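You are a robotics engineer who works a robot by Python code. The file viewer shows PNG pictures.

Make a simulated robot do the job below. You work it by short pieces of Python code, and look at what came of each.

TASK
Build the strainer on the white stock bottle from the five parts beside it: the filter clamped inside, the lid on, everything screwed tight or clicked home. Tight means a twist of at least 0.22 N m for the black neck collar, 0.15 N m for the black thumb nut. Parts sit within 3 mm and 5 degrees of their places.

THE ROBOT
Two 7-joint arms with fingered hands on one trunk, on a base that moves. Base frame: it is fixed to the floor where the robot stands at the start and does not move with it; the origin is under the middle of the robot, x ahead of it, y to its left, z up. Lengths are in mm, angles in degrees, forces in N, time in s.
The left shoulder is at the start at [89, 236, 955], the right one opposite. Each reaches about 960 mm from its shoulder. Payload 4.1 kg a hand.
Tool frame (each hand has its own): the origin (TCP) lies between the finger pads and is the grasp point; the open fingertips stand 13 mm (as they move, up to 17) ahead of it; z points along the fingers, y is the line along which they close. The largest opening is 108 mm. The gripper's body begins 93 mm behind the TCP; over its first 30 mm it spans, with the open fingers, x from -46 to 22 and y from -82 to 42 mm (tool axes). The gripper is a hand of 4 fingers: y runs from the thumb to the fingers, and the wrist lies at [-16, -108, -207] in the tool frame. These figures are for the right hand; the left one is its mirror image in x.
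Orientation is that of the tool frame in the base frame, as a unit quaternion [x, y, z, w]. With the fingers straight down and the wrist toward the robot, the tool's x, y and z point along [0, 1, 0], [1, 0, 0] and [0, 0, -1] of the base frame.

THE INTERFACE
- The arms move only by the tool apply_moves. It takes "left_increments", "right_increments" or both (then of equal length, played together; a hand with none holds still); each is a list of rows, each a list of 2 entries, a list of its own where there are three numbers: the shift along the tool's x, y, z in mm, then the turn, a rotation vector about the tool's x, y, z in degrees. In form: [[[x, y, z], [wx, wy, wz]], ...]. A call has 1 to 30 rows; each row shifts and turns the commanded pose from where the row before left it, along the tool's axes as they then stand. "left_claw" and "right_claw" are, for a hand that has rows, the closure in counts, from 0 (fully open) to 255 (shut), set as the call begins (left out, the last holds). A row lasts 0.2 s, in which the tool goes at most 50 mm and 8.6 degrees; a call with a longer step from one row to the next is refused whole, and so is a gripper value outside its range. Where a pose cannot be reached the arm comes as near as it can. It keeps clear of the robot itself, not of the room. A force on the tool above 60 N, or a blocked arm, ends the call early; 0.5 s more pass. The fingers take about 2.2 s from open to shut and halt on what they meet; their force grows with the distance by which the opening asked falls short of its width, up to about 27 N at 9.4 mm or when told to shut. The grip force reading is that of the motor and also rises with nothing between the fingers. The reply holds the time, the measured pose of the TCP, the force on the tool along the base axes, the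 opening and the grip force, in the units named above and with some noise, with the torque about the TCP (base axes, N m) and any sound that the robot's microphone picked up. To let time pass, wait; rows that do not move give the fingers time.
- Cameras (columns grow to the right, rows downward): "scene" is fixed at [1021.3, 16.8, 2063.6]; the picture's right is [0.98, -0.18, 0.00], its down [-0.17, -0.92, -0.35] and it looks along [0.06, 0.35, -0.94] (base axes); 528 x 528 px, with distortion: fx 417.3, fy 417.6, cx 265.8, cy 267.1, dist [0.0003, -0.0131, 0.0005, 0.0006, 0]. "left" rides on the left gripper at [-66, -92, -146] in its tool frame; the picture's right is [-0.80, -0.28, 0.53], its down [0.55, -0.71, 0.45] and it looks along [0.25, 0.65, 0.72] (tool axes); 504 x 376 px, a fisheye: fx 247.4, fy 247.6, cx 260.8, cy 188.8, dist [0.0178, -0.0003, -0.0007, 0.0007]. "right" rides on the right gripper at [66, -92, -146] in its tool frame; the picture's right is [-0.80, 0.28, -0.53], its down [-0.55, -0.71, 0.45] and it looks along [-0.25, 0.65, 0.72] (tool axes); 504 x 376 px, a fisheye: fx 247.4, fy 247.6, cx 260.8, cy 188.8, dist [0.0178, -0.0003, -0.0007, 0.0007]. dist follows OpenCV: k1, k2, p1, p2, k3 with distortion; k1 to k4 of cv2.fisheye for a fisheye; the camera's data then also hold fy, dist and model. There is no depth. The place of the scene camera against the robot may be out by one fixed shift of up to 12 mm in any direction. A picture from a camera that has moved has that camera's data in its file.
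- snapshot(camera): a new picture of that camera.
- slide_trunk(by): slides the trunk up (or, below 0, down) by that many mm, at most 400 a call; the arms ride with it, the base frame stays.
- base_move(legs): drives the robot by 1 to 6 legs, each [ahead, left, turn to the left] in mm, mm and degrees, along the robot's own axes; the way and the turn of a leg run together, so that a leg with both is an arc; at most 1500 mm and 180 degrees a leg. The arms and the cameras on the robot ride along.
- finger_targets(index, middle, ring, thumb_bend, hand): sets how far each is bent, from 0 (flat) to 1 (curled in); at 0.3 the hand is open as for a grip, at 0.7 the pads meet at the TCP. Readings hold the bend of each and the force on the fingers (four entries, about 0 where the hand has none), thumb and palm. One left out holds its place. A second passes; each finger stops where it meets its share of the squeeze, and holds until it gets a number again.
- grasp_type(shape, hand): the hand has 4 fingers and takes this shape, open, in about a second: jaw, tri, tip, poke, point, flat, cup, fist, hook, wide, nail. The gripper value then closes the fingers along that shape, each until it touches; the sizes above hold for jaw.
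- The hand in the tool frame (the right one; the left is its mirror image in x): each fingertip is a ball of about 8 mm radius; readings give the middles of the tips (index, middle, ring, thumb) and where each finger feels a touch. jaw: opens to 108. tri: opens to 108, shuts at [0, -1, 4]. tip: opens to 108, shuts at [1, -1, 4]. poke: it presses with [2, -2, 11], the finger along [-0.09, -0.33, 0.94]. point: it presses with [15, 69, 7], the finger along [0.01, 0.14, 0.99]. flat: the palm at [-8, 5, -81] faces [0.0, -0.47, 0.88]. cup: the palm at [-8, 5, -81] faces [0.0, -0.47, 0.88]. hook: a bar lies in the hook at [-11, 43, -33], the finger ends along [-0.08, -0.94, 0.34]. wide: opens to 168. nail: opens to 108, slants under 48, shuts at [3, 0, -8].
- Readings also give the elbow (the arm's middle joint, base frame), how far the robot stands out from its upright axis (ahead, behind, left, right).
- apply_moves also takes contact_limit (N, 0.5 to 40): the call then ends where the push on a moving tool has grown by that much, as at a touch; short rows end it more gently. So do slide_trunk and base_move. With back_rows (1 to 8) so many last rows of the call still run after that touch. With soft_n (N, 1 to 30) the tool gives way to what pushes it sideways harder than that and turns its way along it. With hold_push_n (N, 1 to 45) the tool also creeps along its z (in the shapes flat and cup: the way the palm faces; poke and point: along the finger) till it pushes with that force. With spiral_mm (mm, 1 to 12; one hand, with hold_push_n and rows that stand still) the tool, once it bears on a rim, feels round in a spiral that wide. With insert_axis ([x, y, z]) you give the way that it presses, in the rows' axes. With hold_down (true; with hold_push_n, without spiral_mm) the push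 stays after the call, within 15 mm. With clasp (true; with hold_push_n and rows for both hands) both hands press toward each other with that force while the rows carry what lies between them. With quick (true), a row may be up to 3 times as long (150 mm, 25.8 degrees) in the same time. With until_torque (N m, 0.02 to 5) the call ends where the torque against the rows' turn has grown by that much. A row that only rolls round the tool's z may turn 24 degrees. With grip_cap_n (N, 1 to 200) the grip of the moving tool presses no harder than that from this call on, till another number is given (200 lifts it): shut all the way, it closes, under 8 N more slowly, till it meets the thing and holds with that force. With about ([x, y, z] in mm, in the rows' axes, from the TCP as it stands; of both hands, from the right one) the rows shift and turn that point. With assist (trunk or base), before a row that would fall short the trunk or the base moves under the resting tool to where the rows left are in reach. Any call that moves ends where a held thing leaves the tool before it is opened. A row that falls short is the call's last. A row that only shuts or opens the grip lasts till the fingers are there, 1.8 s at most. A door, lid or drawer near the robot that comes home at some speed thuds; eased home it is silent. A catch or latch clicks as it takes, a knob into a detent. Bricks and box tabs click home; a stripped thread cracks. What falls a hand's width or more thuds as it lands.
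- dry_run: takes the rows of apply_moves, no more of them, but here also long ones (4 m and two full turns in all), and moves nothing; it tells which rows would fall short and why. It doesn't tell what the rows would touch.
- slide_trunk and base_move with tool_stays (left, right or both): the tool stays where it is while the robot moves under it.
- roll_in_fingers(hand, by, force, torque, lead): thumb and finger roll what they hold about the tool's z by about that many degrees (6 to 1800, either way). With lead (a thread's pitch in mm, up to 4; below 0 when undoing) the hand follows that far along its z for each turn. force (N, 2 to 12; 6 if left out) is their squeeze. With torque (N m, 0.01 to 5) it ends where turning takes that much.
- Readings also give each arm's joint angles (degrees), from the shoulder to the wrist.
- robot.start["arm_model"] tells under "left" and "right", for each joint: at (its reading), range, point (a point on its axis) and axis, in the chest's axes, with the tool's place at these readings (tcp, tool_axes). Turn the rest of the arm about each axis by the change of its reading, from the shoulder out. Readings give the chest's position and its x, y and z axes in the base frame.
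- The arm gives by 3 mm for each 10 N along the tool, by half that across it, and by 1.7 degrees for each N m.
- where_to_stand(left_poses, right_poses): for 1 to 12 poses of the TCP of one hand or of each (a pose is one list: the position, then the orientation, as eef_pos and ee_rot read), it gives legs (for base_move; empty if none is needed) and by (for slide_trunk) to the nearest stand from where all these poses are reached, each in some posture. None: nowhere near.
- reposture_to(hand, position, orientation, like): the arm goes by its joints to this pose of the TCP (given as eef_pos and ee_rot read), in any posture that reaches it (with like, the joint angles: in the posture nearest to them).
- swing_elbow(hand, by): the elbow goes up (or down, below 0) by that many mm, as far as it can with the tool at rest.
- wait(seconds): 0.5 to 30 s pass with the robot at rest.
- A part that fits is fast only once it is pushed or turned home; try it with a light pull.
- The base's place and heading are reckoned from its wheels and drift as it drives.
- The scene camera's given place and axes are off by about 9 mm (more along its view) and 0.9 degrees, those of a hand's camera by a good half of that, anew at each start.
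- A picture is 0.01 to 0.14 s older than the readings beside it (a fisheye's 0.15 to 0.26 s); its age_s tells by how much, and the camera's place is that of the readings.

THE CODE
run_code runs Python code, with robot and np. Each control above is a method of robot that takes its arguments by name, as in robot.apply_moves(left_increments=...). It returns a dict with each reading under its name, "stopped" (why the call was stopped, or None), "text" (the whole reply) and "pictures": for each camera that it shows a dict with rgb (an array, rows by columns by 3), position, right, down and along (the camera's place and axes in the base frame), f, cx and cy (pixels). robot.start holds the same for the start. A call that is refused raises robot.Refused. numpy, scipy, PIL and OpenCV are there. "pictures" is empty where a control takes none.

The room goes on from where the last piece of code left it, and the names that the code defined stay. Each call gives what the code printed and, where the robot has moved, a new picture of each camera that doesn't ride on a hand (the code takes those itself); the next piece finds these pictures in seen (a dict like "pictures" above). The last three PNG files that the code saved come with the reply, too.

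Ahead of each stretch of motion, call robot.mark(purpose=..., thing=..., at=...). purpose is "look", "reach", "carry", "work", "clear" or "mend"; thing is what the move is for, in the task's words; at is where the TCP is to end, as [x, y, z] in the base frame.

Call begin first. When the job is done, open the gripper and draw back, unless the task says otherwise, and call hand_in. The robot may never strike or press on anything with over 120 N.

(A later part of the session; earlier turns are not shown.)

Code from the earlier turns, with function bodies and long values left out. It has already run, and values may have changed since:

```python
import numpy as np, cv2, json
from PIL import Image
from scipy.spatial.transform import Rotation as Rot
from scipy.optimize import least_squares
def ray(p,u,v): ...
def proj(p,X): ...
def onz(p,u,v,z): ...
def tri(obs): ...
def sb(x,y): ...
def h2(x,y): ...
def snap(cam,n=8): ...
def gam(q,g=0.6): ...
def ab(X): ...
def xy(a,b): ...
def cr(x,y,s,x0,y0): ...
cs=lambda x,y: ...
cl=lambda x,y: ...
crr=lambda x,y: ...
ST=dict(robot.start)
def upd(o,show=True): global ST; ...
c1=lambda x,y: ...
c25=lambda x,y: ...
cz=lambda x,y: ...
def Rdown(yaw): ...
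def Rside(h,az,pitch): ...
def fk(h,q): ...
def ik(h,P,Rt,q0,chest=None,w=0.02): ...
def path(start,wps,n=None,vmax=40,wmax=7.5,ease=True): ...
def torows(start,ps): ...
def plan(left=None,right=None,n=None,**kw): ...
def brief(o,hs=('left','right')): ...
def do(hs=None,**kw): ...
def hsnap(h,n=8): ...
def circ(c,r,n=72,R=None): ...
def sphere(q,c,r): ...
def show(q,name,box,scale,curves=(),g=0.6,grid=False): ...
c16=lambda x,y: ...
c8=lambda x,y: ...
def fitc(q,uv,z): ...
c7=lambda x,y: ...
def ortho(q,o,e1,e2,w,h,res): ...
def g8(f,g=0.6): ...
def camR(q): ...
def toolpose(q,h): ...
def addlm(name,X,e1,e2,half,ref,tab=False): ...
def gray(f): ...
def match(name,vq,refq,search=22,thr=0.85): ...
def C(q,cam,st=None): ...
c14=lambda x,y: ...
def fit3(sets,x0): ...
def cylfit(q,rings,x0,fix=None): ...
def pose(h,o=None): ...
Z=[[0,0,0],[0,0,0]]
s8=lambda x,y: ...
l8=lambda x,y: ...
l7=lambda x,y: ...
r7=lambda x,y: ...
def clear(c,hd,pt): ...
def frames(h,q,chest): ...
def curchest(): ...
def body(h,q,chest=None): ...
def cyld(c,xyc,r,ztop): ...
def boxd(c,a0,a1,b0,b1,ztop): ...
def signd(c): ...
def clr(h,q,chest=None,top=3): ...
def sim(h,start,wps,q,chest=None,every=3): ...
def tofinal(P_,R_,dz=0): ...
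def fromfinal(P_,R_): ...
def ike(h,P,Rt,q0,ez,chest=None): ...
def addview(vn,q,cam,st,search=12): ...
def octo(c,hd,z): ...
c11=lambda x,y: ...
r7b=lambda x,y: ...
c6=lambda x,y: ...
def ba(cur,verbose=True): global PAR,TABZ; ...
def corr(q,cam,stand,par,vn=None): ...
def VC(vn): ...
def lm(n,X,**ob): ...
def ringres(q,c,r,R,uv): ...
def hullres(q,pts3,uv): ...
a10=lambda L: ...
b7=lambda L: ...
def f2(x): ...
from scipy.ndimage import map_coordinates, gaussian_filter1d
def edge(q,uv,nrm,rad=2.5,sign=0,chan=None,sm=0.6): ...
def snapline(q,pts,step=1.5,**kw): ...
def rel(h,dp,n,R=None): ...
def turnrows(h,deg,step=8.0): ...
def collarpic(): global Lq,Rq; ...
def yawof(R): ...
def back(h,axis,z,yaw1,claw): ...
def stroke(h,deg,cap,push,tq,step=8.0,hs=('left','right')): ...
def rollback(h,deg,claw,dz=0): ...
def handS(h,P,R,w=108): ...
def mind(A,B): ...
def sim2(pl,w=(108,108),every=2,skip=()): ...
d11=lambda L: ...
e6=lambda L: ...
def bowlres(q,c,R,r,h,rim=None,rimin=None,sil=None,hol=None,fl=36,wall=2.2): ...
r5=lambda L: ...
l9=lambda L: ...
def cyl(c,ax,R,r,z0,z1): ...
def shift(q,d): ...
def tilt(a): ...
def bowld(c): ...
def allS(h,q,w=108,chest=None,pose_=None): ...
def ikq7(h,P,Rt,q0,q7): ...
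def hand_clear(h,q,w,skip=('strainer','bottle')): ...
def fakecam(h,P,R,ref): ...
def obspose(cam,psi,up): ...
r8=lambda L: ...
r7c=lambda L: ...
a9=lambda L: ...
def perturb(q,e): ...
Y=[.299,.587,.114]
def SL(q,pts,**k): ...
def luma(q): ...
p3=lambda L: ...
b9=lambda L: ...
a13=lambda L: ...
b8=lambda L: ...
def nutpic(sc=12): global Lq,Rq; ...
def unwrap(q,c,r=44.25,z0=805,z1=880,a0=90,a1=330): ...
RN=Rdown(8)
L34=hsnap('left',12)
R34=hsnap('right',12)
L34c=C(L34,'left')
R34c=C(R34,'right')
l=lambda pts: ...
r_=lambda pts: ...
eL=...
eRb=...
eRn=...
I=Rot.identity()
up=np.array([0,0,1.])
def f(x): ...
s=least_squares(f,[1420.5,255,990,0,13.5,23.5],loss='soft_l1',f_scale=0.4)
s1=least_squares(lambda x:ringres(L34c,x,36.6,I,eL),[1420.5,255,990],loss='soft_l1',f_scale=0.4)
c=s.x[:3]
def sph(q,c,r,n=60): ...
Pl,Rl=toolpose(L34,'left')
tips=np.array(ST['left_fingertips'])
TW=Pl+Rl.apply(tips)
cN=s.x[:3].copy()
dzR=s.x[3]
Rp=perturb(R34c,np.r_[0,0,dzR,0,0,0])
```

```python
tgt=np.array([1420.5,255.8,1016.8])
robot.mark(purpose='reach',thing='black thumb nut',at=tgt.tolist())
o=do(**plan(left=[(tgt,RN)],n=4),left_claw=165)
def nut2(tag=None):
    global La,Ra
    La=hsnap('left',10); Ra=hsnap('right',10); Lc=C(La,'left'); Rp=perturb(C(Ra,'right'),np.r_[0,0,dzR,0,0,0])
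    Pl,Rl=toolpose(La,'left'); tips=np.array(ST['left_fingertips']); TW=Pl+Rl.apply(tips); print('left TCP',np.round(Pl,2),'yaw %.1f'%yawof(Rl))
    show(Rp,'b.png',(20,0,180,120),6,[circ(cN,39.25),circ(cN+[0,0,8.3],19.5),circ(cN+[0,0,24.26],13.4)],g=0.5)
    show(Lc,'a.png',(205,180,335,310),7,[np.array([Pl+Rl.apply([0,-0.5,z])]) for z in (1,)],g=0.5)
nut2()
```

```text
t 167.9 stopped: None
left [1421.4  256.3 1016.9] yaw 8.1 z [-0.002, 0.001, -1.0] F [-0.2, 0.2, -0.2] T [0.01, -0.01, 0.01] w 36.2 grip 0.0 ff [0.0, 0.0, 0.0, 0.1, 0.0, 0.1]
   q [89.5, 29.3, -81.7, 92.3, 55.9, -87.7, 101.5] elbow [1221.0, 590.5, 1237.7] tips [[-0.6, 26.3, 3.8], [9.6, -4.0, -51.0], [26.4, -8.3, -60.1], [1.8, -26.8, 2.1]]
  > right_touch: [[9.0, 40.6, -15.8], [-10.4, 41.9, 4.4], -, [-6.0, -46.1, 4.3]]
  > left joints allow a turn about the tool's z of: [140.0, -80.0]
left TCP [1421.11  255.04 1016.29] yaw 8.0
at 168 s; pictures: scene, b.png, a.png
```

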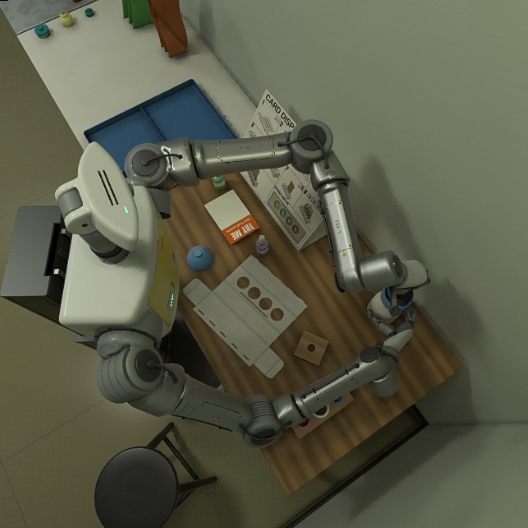

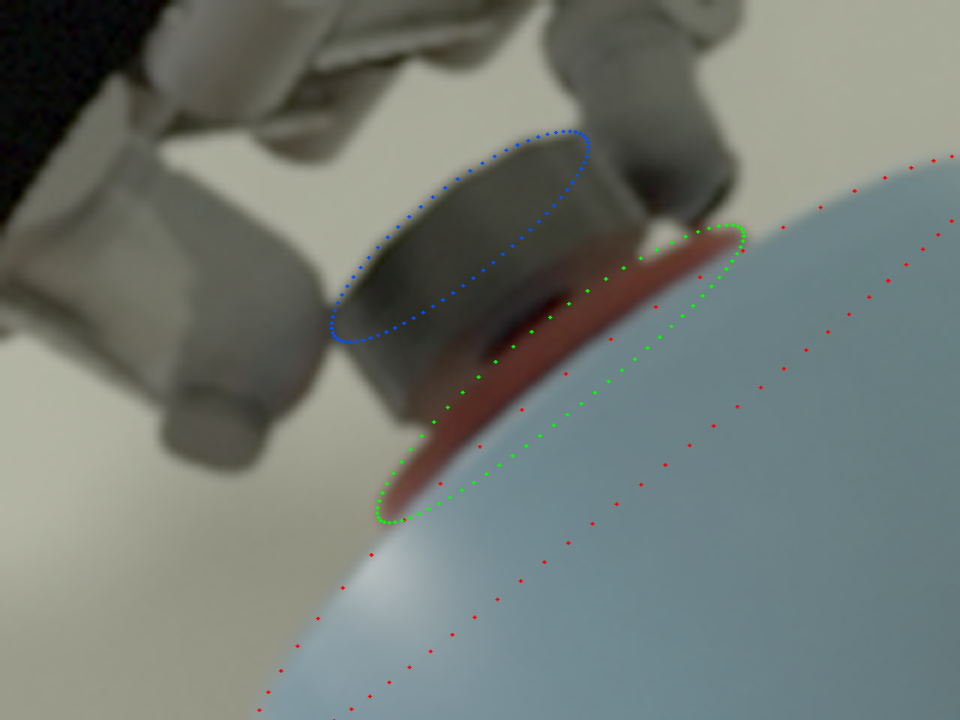

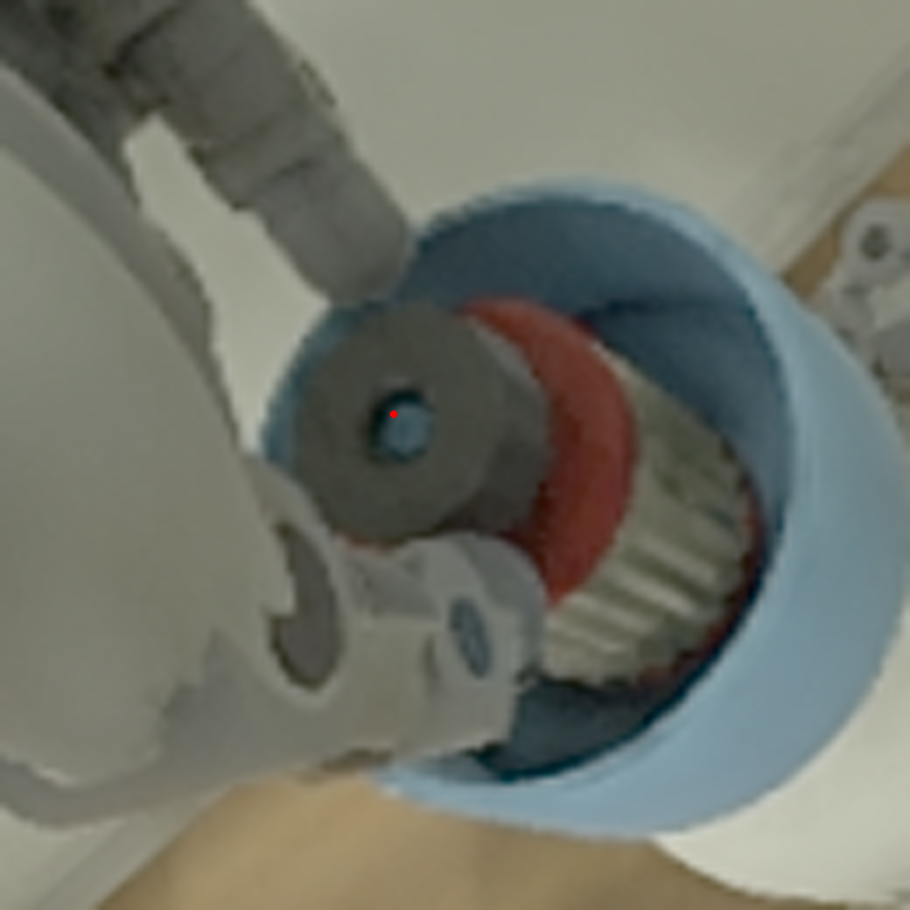

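```python
robot.mark(purpose='work',thing='black thumb nut',at=[1421,255.3,1014.3])
o=upd(robot.roll_in_fingers(hand='left',by=450,force=7,torque=0.12,lead=1.6),False); brief(o)
nut2()
```

```text
t 175.3 stopped: the arm was blocked; the commanded pose is now the measured one
left [1419.4  254.4 1015.6] yaw -103.6 z [0.009, -0.009, -1.0] F [0.1, 0.6, 0.3] T [0.01, 0.0, 0.05] w 20.8 grip 6.6 ff [6.2, 0.0, 0.1, 0.0, 7.0, 0.0]
   q [83.9, 30.7, -62.9, 68.2, 109.5, -69.2, -44.1] elbow [1220.8, 610.3, 1210.8] tips [[0.2, 17.9, 4.9], [9.0, -1.9, -63.5], [27.6, -4.7, -71.4], [0.8, -19.5, 2.7]]
right [1422.   256.4  854.8] yaw 4.7 z [-0.073, 0.903, -0.423] F [0.2, -0.2, 1.5] T [0.03, 0.02, -0.01] w 92.5 grip 14.1 ff [4.6, 5.9, 0.2, 0.0, 10.1, 0.0]
   q [37.0, 20.3, -22.5, 76.9, 82.1, -48.9, 22.5] elbow [984.2, 9.9, 930.4] tips [[8.4, 53.9, 6.0], [-8.9, 49.1, 4.9], [-27.4, 47.9, 0.3], [-5.7, -50.6, 2.3]]
  > left_touch: [[-0.3, 12.8, 4.4], -, -, [0.1, -13.9, 3.1]]
  > right_touch: [[9.7, 40.7, -18.5], [-8.9, 42.8, 4.2], -, [-6.6, -45.1, 4.2]]
  > the left wrist leant on something, up to 33 N
  > stops so far: 1
  > fingers rolled: 82.0
  > strokes: 2
left TCP [1421.36  253.53 1016.02] yaw -103.5
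at 175 s; pictures: scene, b.png, a.png
```

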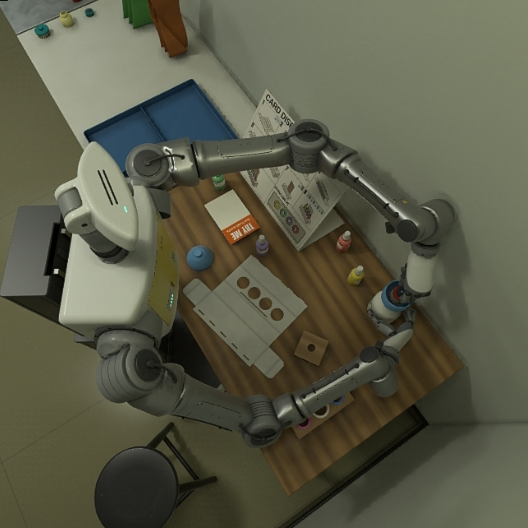

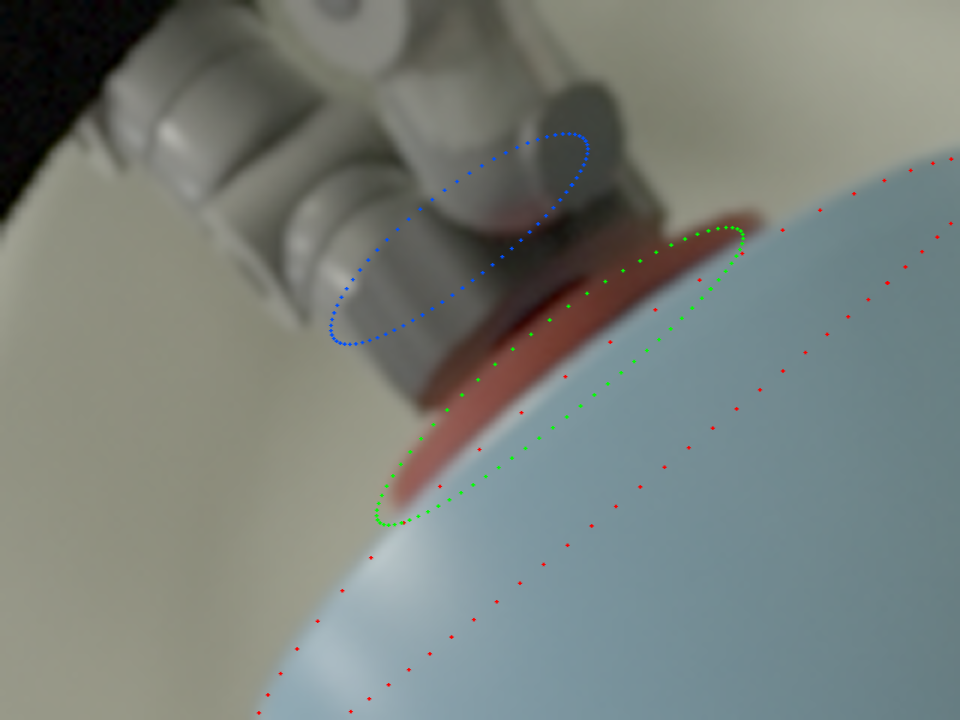

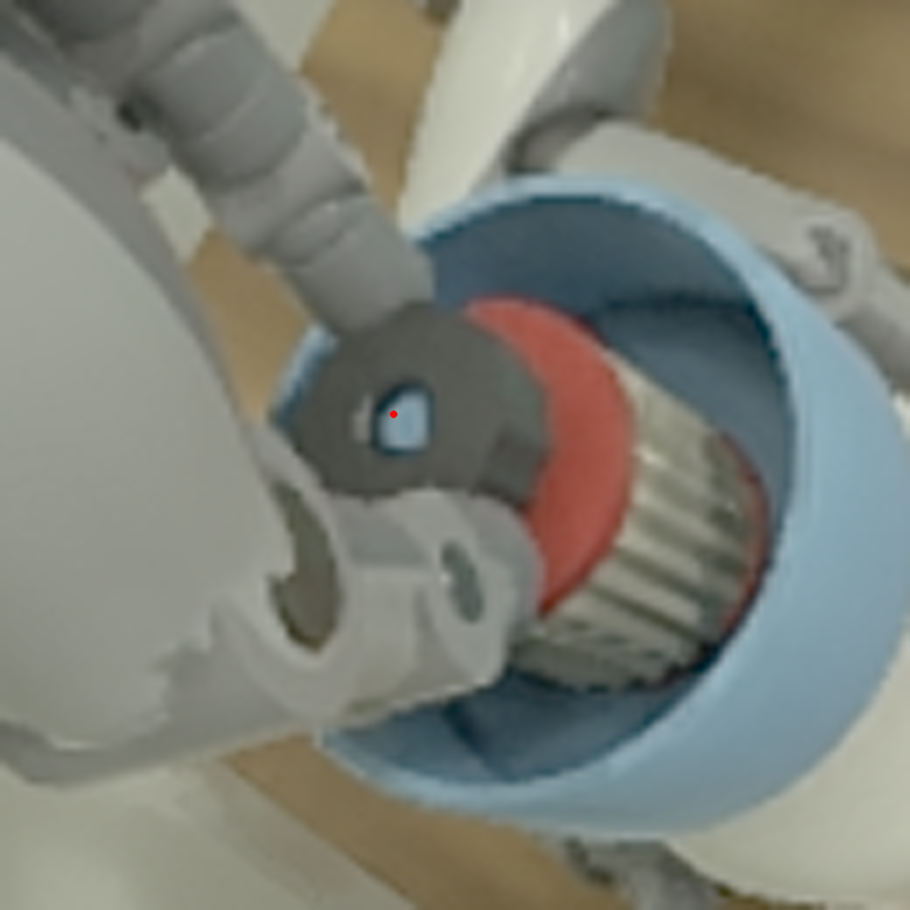

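```python
print('clear now',clr('left',np.array(ST['left_joint angles'])))
robot.mark(purpose='mend',thing='black thumb nut',at=[1420.8,255.3,1015.6])
o=back('left',[1420.8,255.0],1015.6,62,165)
print('clear',clr('left',np.array(ST['left_joint angles'])))
nut2()
```

```text
clear now [('wall', 5), ('sign', 100), ('strainer', 113)]
t 179.0 stopped: None
left [1419.4  254.4 1015.9] yaw 62.2 z [0.0, 0.002, -1.0] F [-1.0, 0.0, 0.0] T [0.01, -0.02, 0.01] w 36.6 grip 0.0 ff [0.0, 0.1, 0.1, 0.0, 0.0, 0.0]
   q [98.8, 13.7, -88.7, 65.6, 80.1, -107.0, 139.8] elbow [1193.6, 478.5, 1258.1] tips [[0.4, 26.3, 5.9], [9.3, -4.3, -51.1], [27.5, -7.6, -60.0], [1.5, -27.5, 2.9]]
  > right_touch: [[11.6, 41.6, -17.7], [-9.5, 42.9, 3.7], -, [-6.4, -45.4, 4.0]]
  > left joints allow a turn about the tool's z of: [190.0, -20.0]
  > stops so far: 1
clear [('strainer', 114), ('filter', 121), ('wall', 146)]
left TCP [1419.64  254.26 1016.9 ] yaw 62.1
at 179 s; pictures: scene, b.png, a.png
```

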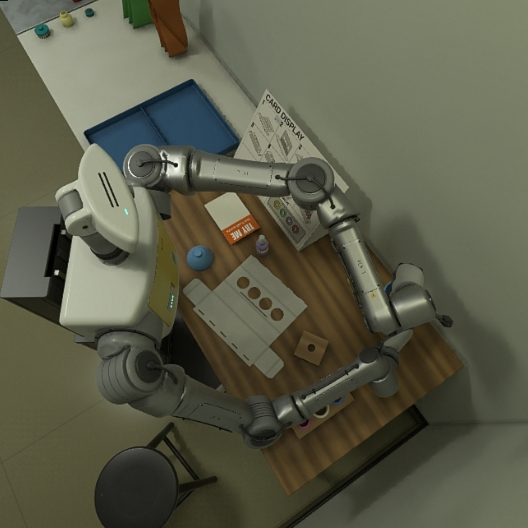

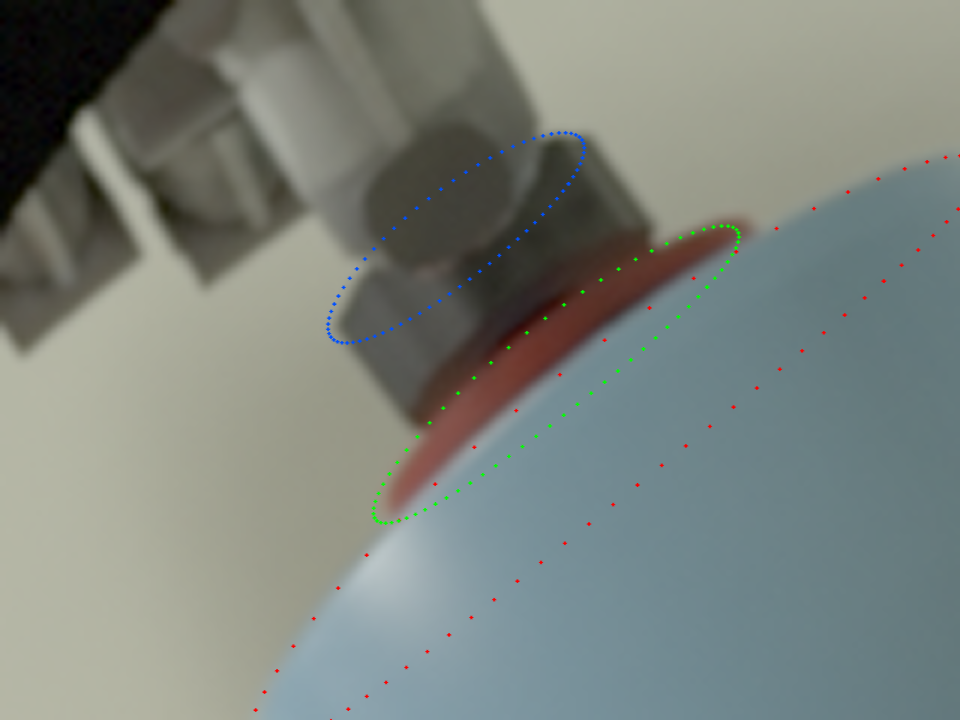

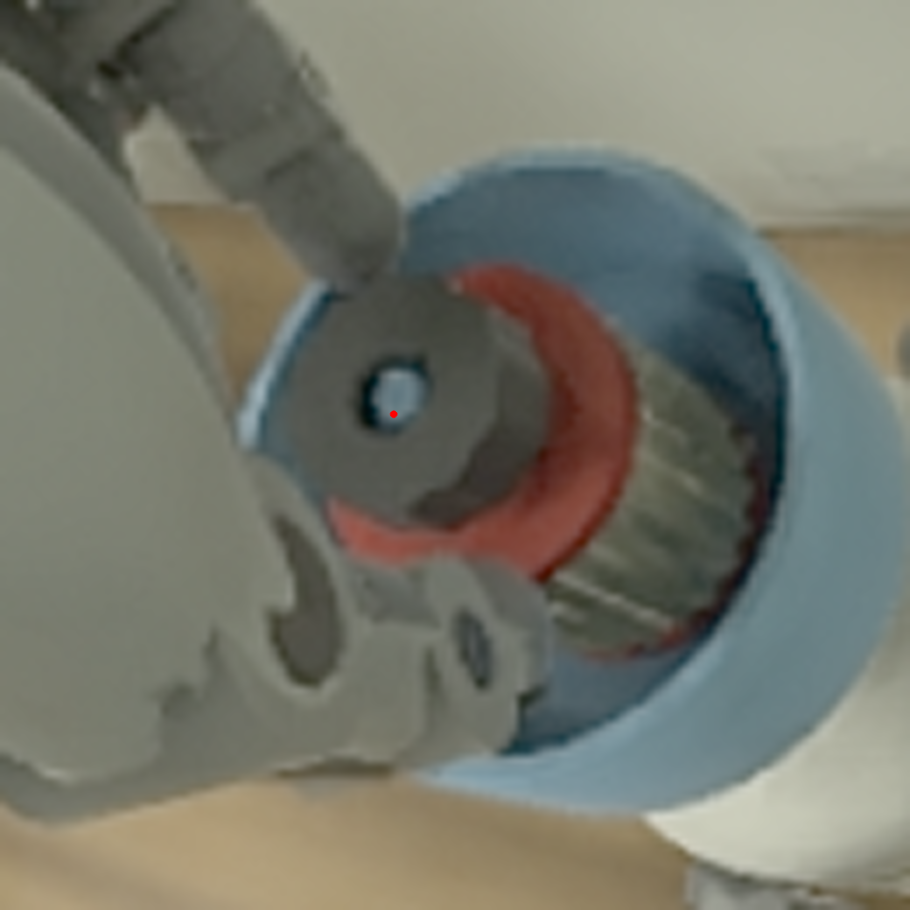

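```python
def nstroke(deg,cap=8,push=1.5,tq=0.12,step=12,first=(0,0,0)):
    n=int(np.ceil(deg/step)); rows=([[list(map(float,first)),[0,0,0]]] if any(first) else [])+[Z]+[[[0,0,0],[0,0,float(deg/n)]] for i in range(n)]
    return do(hs=['left','right'],left_increments=rows,left_claw=255,grip_cap_n=cap,hold_push_n=push,until_torque=tq)
robot.mark(purpose='work',thing='black thumb nut',at=[1420.3,255.8,1015.5])
o=nstroke(122,first=(0.3,1.5,0))
print('clear',clr('left',np.array(ST['left_joint angles'])))
nut2()
```

```text
t 182.1 stopped: None
left [1419.1  257.6 1014.4] yaw -60.0 z [0.005, -0.005, -1.0] F [1.8, 0.5, 1.0] T [-0.01, -0.03, 0.03] w 21.4 grip 7.7 ff [8.1, 0.0, 0.1, 0.0, 6.9, 0.0]
   q [90.7, 41.2, -84.6, 92.9, 80.9, -44.7, 26.1] elbow [1214.6, 662.8, 1265.8] tips [[-0.1, 18.3, 4.7], [10.8, -1.7, -62.5], [26.2, -3.8, -71.2], [0.6, -19.7, 3.3]]
right [1421.9  256.7  854.9] yaw 4.7 z [-0.07, 0.904, -0.423] F [-2.5, -0.9, 1.3] T [-0.01, -0.14, -0.01] w 91.7 grip 14.2 ff [3.7, 5.3, 0.1, 0.0, 11.2, 0.0]
   q [37.0, 20.4, -22.5, 77.3, 82.0, -48.8, 22.5] elbow [982.3, 10.7, 929.2] tips [[8.2, 52.9, 6.1], [-9.6, 48.3, 5.0], [-27.4, 47.9, 0.3], [-5.6, -52.2, 3.1]]
  > left_touch: [[-3.1, 13.2, 4.4], -, -, [-0.1, -14.2, 3.2]]
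  > right_touch: [[11.1, 40.4, -14.5], [-9.7, 43.0, 4.4], -, [-5.8, -46.0, 4.6]]
  > left joints allow a turn about the tool's z of: [70.0, -150.0]
  > stops so far: 1
clear [('wall', 78), ('strainer', 115), ('filter', 121)]
left TCP [1420.84  258.16 1016.02] yaw -60.0
at 182 s; pictures: scene, b.png, a.png
```

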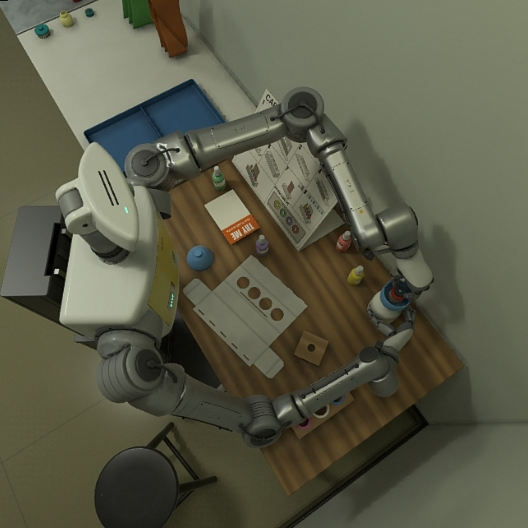

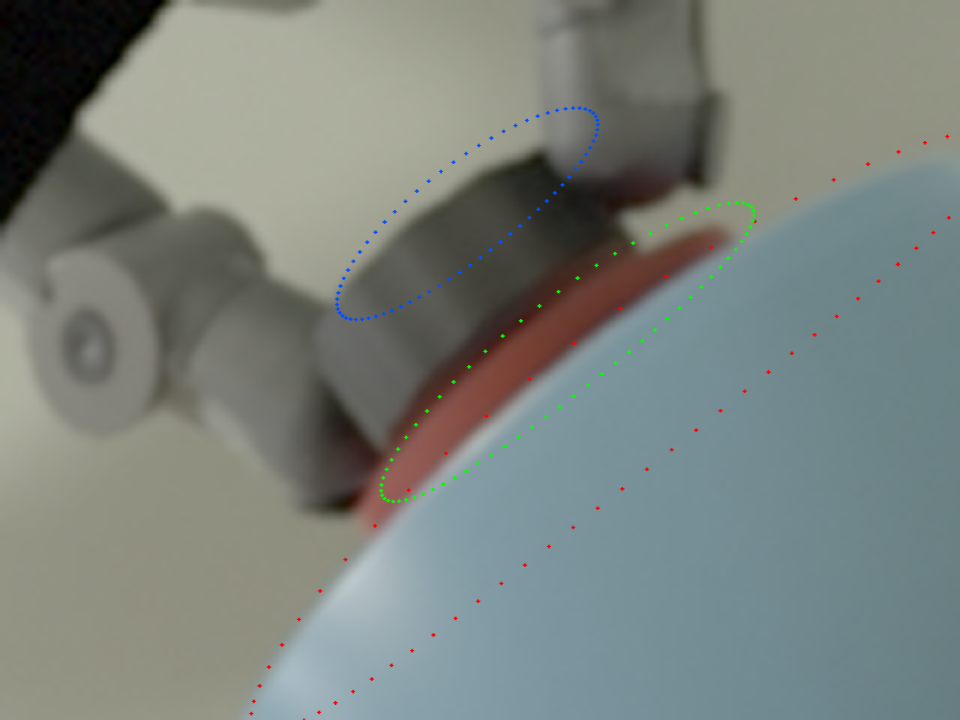

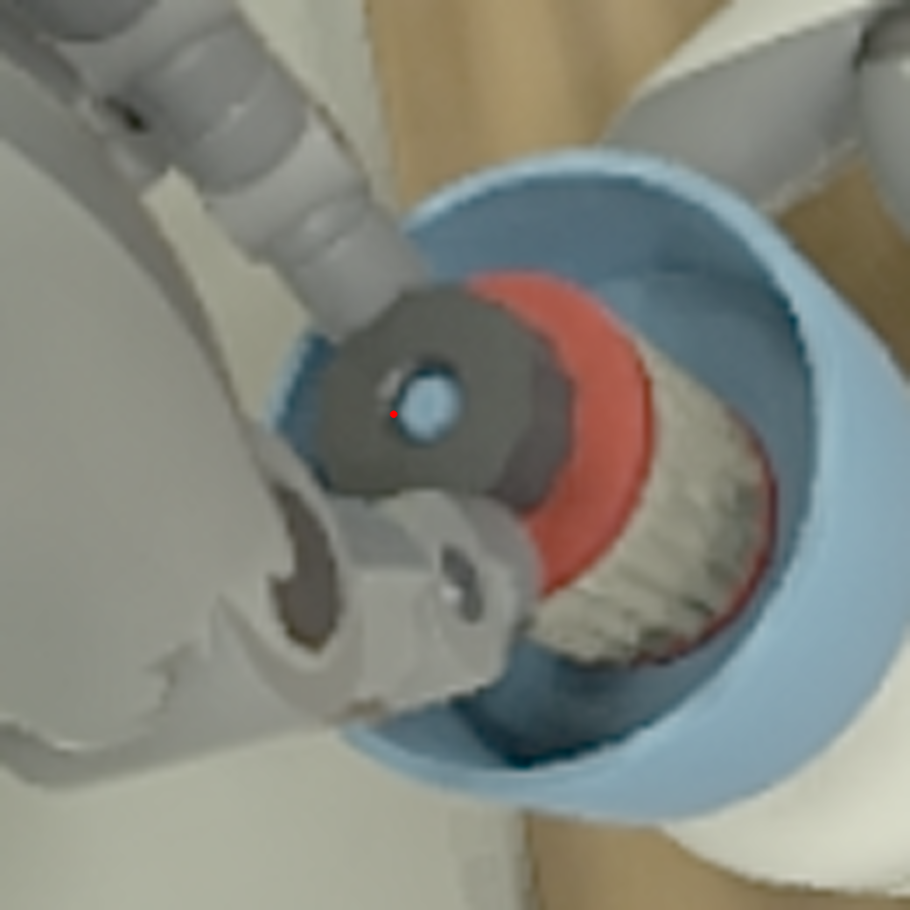

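```python
AB=[0.2,-1.5,0]
def nback(deg,about=AB,dz=0.3,claw=162,sh=(0,0)):
    n=int(np.ceil(deg/21)); rows=[[[float(sh[0]),float(sh[1]),-dz],[0,0,0]]]+[[[0,0,0],[0,0,float(-deg/n)]] for i in range(n)]
    kw={} if about is None else {'about':about}
    o=upd(robot.apply_moves(left_increments=rows,left_claw=claw,**kw),False); one(o); return o
def one(o):
    P,R=pose('left',o); print('t',o['t'],P,'yaw %.1f'%yawof(R),'F',o['left_contact_force'],'T',o['left_ft_torque'],'w',o['left_width'],'g',o['left_finger_force'],'| R F',o['right_contact_force'],'T',o['right_ft_torque'],'elb',o['left_elbow'],o['stopped'],[l for l in o['text'].split('\n') if 'heard' in l or 'leant' in l or 'stopped' in l],clr('left',np.array(o['left_joint angles']),top=2))
def nstroke(deg,cap=8,push=1.5,tq=0.10,step=12,about=AB):
    n=int(np.ceil(deg/step)); rows=[Z]+[[[0,0,0],[0,0,float(deg/n)]] for i in range(n)]
    o=upd(robot.apply_moves(left_increments=rows,left_claw=255,grip_cap_n=cap,hold_push_n=push,until_torque=tq,about=about),False); one(o); print('    touch',o.get('left_touch')); return o
robot.mark(purpose='work',thing='black thumb nut',at=[1420.5,255.5,1014.5])
o=nback(122,about=None)
nut2(); 
import shutil; shutil.copy('a.png','c.png')
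o=nstroke(122)
nut2()
```

```text
t 185.1 [1419.   257.3 1014. ] yaw 62.3 F [-0.3, 0.5, -0.4] T [0.01, 0.02, -0.01] w 39.0 g 0.0 | R F [-0.8, -0.1, -0.2] T [-0.02, 0.01, 0.0] elb [1196.6, 474.6, 1268.3] None [] [('strainer', 114), ('filter', 121)]
left TCP [1419.24  257.82 1015.9 ] yaw 62.3
t 189.4 [1420.5  256.1 1013.4] yaw -59.9 F [-0.3, 0.6, 0.2] T [-0.01, -0.02, 0.04] w 25.7 g 7.8 | R F [-1.3, -1.6, 0.0] T [0.06, 0.05, -0.02] elb [1212.2, 658.6, 1266.4] None [] [('wall', 79), ('strainer', 111)]
    touch [[0.8, 13.6, 4.4], None, None, [0.2, -13.4, 2.9]]
left TCP [1419.45  255.73 1013.35] yaw -59.8
at 189 s; pictures: scene, c.png, b.png, a.png
```

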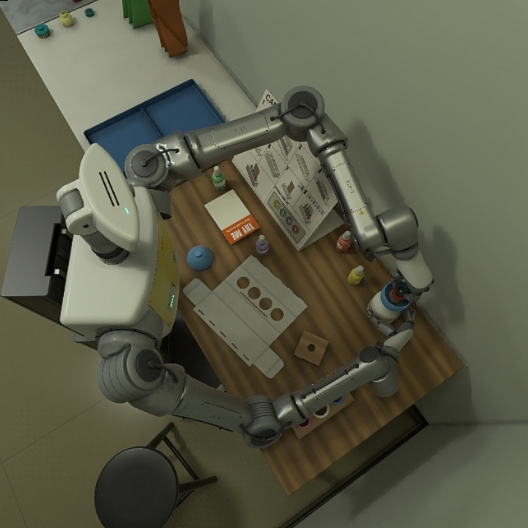

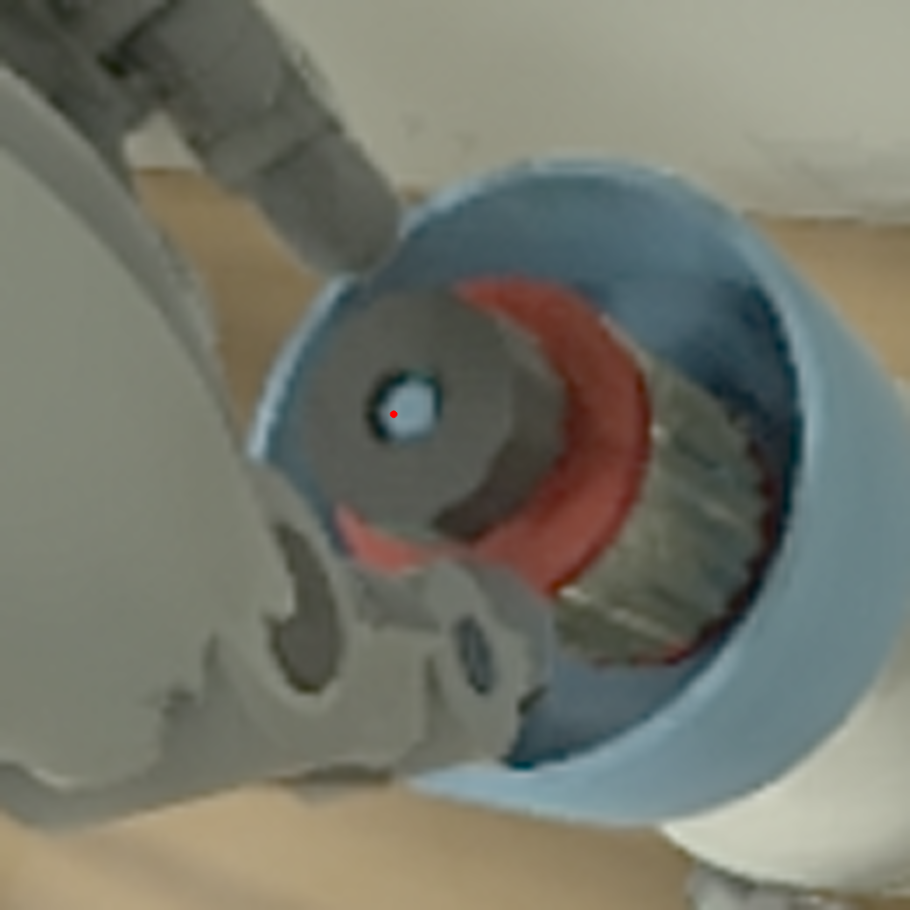

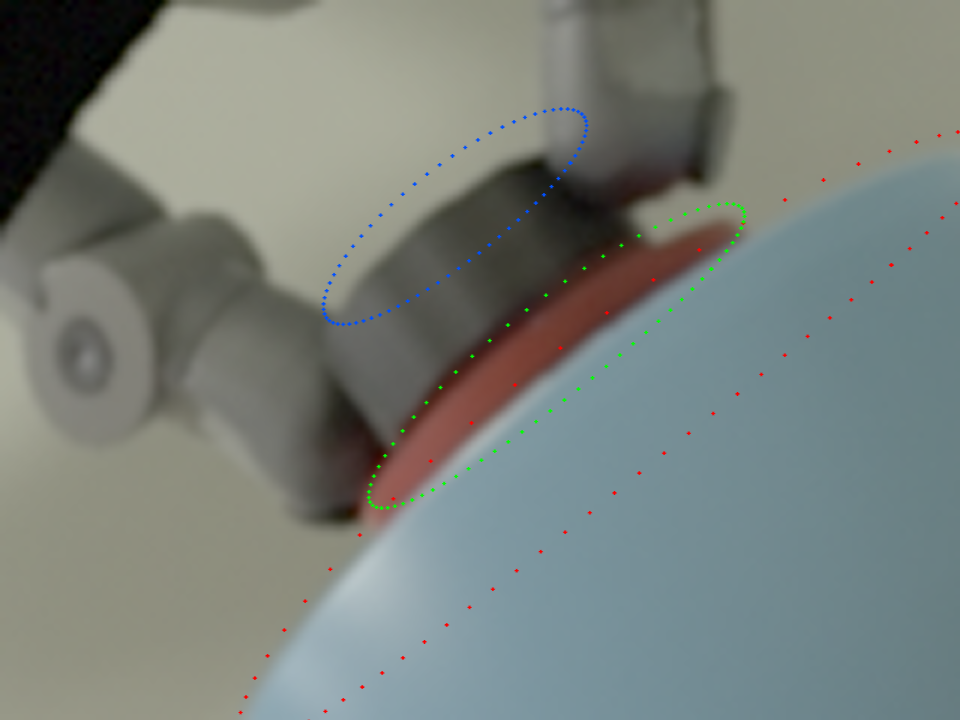

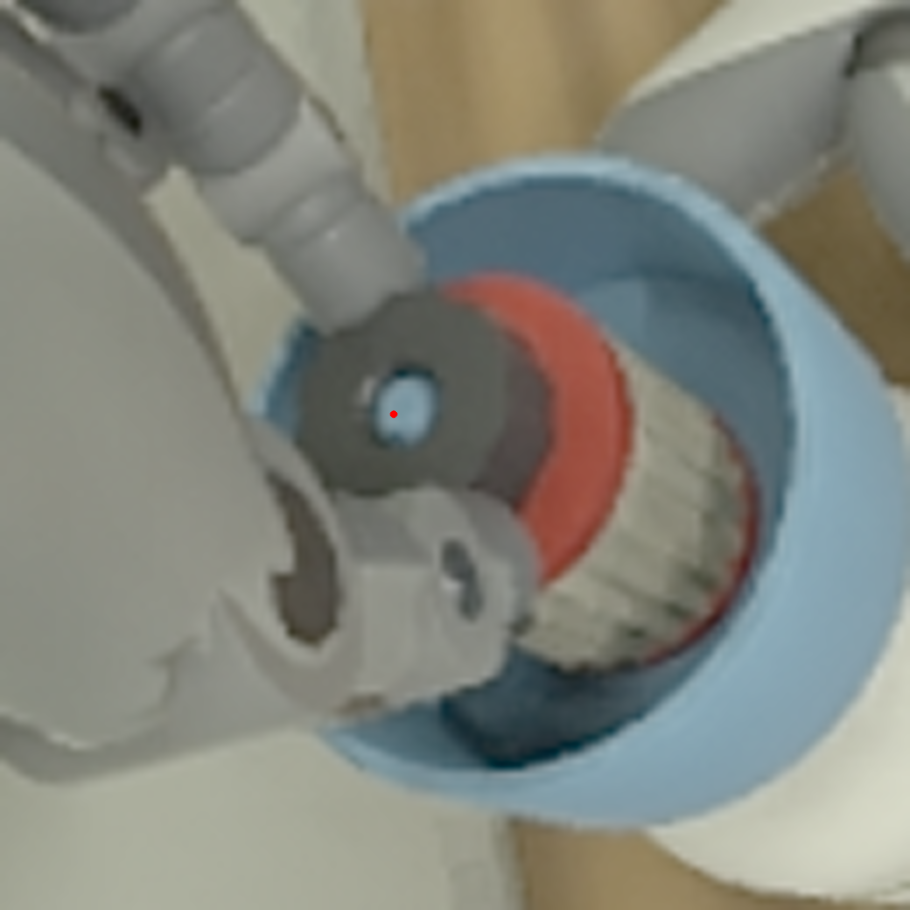

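```python
def gapfit(Rq_,h0=22.0,showit=True):
    q=dict(perturb(R34c,np.r_[0,0,dzR,0,0,0])); q['f32']=Rq_['f32']; q['rgb']=Rq_['rgb']
    x=np.r_[cN,h0]; d=q['position']-cN; a0=np.arctan2(d[1],d[0]); dn=np.array([np.cos(a0),np.sin(a0),0]); lt=np.array([-dn[1],dn[0],0])
    arc=lambda c,r,a1,a2,n=8: np.array([c+r*np.array([np.cos(a0+t),np.sin(a0+t),0]) for t in np.radians(np.linspace(a1,a2,n))])
    for it,rad in enumerate((4,2.5,2)):
        c=x[:3]; ta=np.degrees(np.arccos(39.25/np.hypot(*(q['position']-c)[:2])))
        sd=[np.array([arc(c,39.25,sg*ta,sg*ta,1)[0]+[0,0,z] for z in (-4,-18,-33)]) for sg in (1,-1)]
        eb=np.vstack([SL(q,proj(q,p),step=2.5,rad=rad) for p in sd+[arc(c,39.25,28,55,4),arc(c,39.25,-55,-35,3)]])
        en=SL(q,proj(q,arc(c+[0,0,x[3]],13.2,-30,25,5)),step=1.2,rad=rad)
        def f(v):
            cc=cN+lt*v[0]+dn*v[1]+up*v[2]
            return np.r_[hullres(q,cyl(cc,up,I,39.25,-37.7,0),eb),hullres(q,cyl(cc,up,I,13.2,v[3]-10.8,v[3]),en),0.2*v[1]]
        s=least_squares(f,[0,0,0,x[3]],loss='soft_l1',f_scale=0.3); v=s.x; x=np.r_[cN+lt*v[0]+dn*v[1]+up*v[2],v[3]]
    print('axis shift',np.round(x[:3]-cN,1),'nut top over rim %.2f'%x[3],'rms %.2f'%np.sqrt(np.mean(s.fun**2)))
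    if showit: show(q,'b.png',(40,0,170,110),8,[circ(x[:3],39.25),circ(x[:3]+[0,0,8.2],19.5),circ(x[:3]+[0,0,x[3]],13.2),circ(x[:3]+[0,0,x[3]-10.8],13.2)],g=0.5)
    return x
gapfit(R34,24); x=gapfit(Ra,22)
```

```text
axis shift [0.2 0.1 0.1] nut top over rim 24.31 rms 0.53
axis shift [-1.3 -0.5 -0. ] nut top over rim 23.04 rms 0.21
at 189 s; pictures: b.png
```

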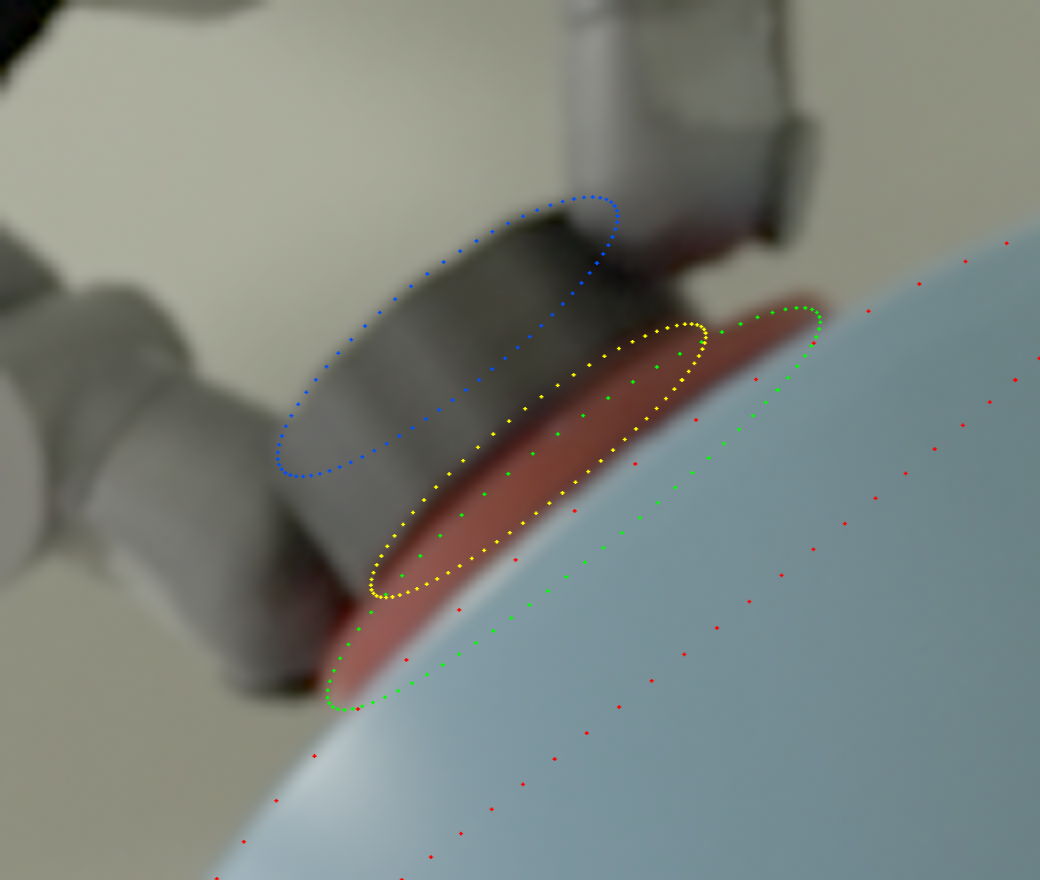

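```python
def gap(Rq_,h0=22.0,showit=False):
    q=dict(perturb(R34c,np.r_[0,0,dzR,0,0,0])); q['f32']=Rq_['f32']; q['rgb']=Rq_['rgb']
    d=q['position']-cN; a0=np.arctan2(d[1],d[0])
    arc=lambda c,r,a1,a2,n=8: np.array([c+r*np.array([np.cos(a0+t),np.sin(a0+t),0]) for t in np.radians(np.linspace(a1,a2,n))])
    zs=np.arange(-5,32,0.1); g=q['f32']@np.array(Y); out=[]
    for r,a,lo,hi,sg in ((39.0,12,-4,4,-1),(13.2,25,h0-4,h0+3,1)):
        pr=np.array([map_coordinates(g,proj(q,arc(cN+up*z,r,-a,a,15))[:,::-1].T,order=1).mean() for z in zs]); dd=sg*gaussian_filter1d(pr,3,order=1); dd[(zs<lo)|(zs>hi)]=-9; out.append(zs[np.argmax(dd)])
    print('rim edge %.1f nut top %.1f -> %.1f over rim'%(out[0],out[1],out[1]-out[0])); return out[1]-out[0]
gap(R34,24); gap(Ra,22)
```

```text
rim edge 0.5 nut top 24.3 -> 23.8 over rim
rim edge 0.8 nut top 23.4 -> 22.6 over rim
at 189 s; pictures: none, as the robot has not moved
```

```python
def rect(Rq_,sc=10):
    q=dict(perturb(R34c,np.r_[0,0,dzR,0,0,0])); q['f32']=Rq_['f32']; q['rgb']=Rq_['rgb']
    d=q['position']-cN; a0=np.arctan2(d[1],d[0]); lt=np.array([-np.sin(a0),np.cos(a0),0])
    u,z=np.meshgrid(np.arange(-50,50,1/sc),np.arange(34,-6,-1/sc)); X=cN+u[...,None]*lt+z[...,None]*up
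    uv=proj(q,X.reshape(-1,3)).reshape(u.shape+(2,)).astype(np.float32); im=cv2.remap(gam(q,0.5),uv[...,0],uv[...,1],cv2.INTER_CUBIC).copy()
    for zz in range(-5,34,5): y=int((34-zz)*sc); cv2.line(im,(0,y),(25,y),(255,255,0),1); cv2.line(im,(495,y),(505,y),(0,255,0),1); cv2.putText(im,str(zz),(28,y+4),0,0.45,(255,255,0),1)
    return im
Image.fromarray(np.vstack([rect(R34),rect(Ra)])).save('a.png'); print(perturb(R34c,np.r_[0,0,dzR,0,0,0])['position']-cN)
```

```text
[ -79.04 -111.79  -19.53]
at 189 s; pictures: a.png
```

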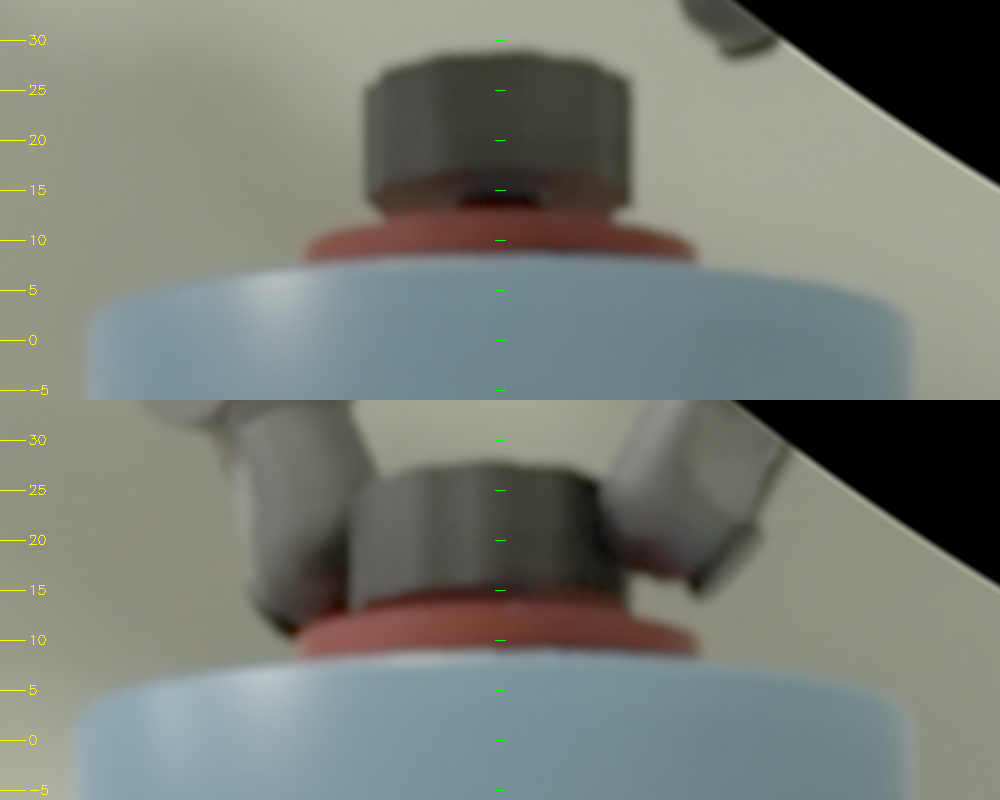

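```python
robot.mark(purpose='work',thing='black thumb nut',at=[1420,255.8,1012.5])
ims=[]
for k in range(2):
    o=nback(122,dz=0.5)
    if o['stopped']: break
    o=nstroke(122); Ra=hsnap('right',8); gap(Ra,21.5); ims.append(rect(Ra))
    if o['stopped']: break
nut2(); Image.fromarray(np.vstack(ims)).save('b.png')
```

```text
t 192.3 [1420.2  257.4 1012.8] yaw 62.2 F [0.2, 0.5, 0.1] T [-0.03, 0.02, -0.02] w 40.8 g 0.0 | R F [0.3, -0.7, 1.4] T [0.04, 0.08, 0.06] elb [1194.5, 475.0, 1272.8] None [] [('strainer', 112), ('filter', 119)]
t 197.1 [1419.3  255.5 1012.1] yaw -60.0 F [-0.4, 0.2, 1.0] T [-0.03, 0.0, 0.0] w 24.8 g 8.5 | R F [-1.4, -0.2, 0.6] T [0.02, 0.01, -0.01] elb [1214.5, 655.9, 1270.3] None [] [('wall', 77), ('strainer', 111)]
    touch [[0.1, 12.5, 4.1], None, None, [0.3, -14.7, 3.8]]
rim edge 0.7 nut top 22.5 -> 21.8 over rim
t 199.8 [1419.9  257.5 1010.8] yaw 62.2 F [0.9, 0.7, 0.5] T [-0.04, 0.02, -0.02] w 40.7 g 0.0 | R F [0.1, -0.2, 0.5] T [0.02, 0.06, -0.02] elb [1191.8, 473.9, 1275.2] None [] [('strainer', 111), ('filter', 118)]
t 204.1 [1419.8  257.1 1009.9] yaw -60.0 F [0.6, 0.7, 1.6] T [-0.02, -0.03, 0.05] w 25.5 g 8.0 | R F [-2.6, -1.7, 0.9] T [0.02, -0.03, 0.03] elb [1215.6, 657.9, 1276.0] None [] [('wall', 78), ('strainer', 110)]
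    touch [[-0.4, 13.5, 4.0], None, None, [-0.1, -14.3, 3.9]]
rim edge 0.8 nut top 22.0 -> 21.2 over rim
left TCP [1420.    256.47 1010.14] yaw -59.9
at 204 s; pictures: scene, a.png, b.png
```

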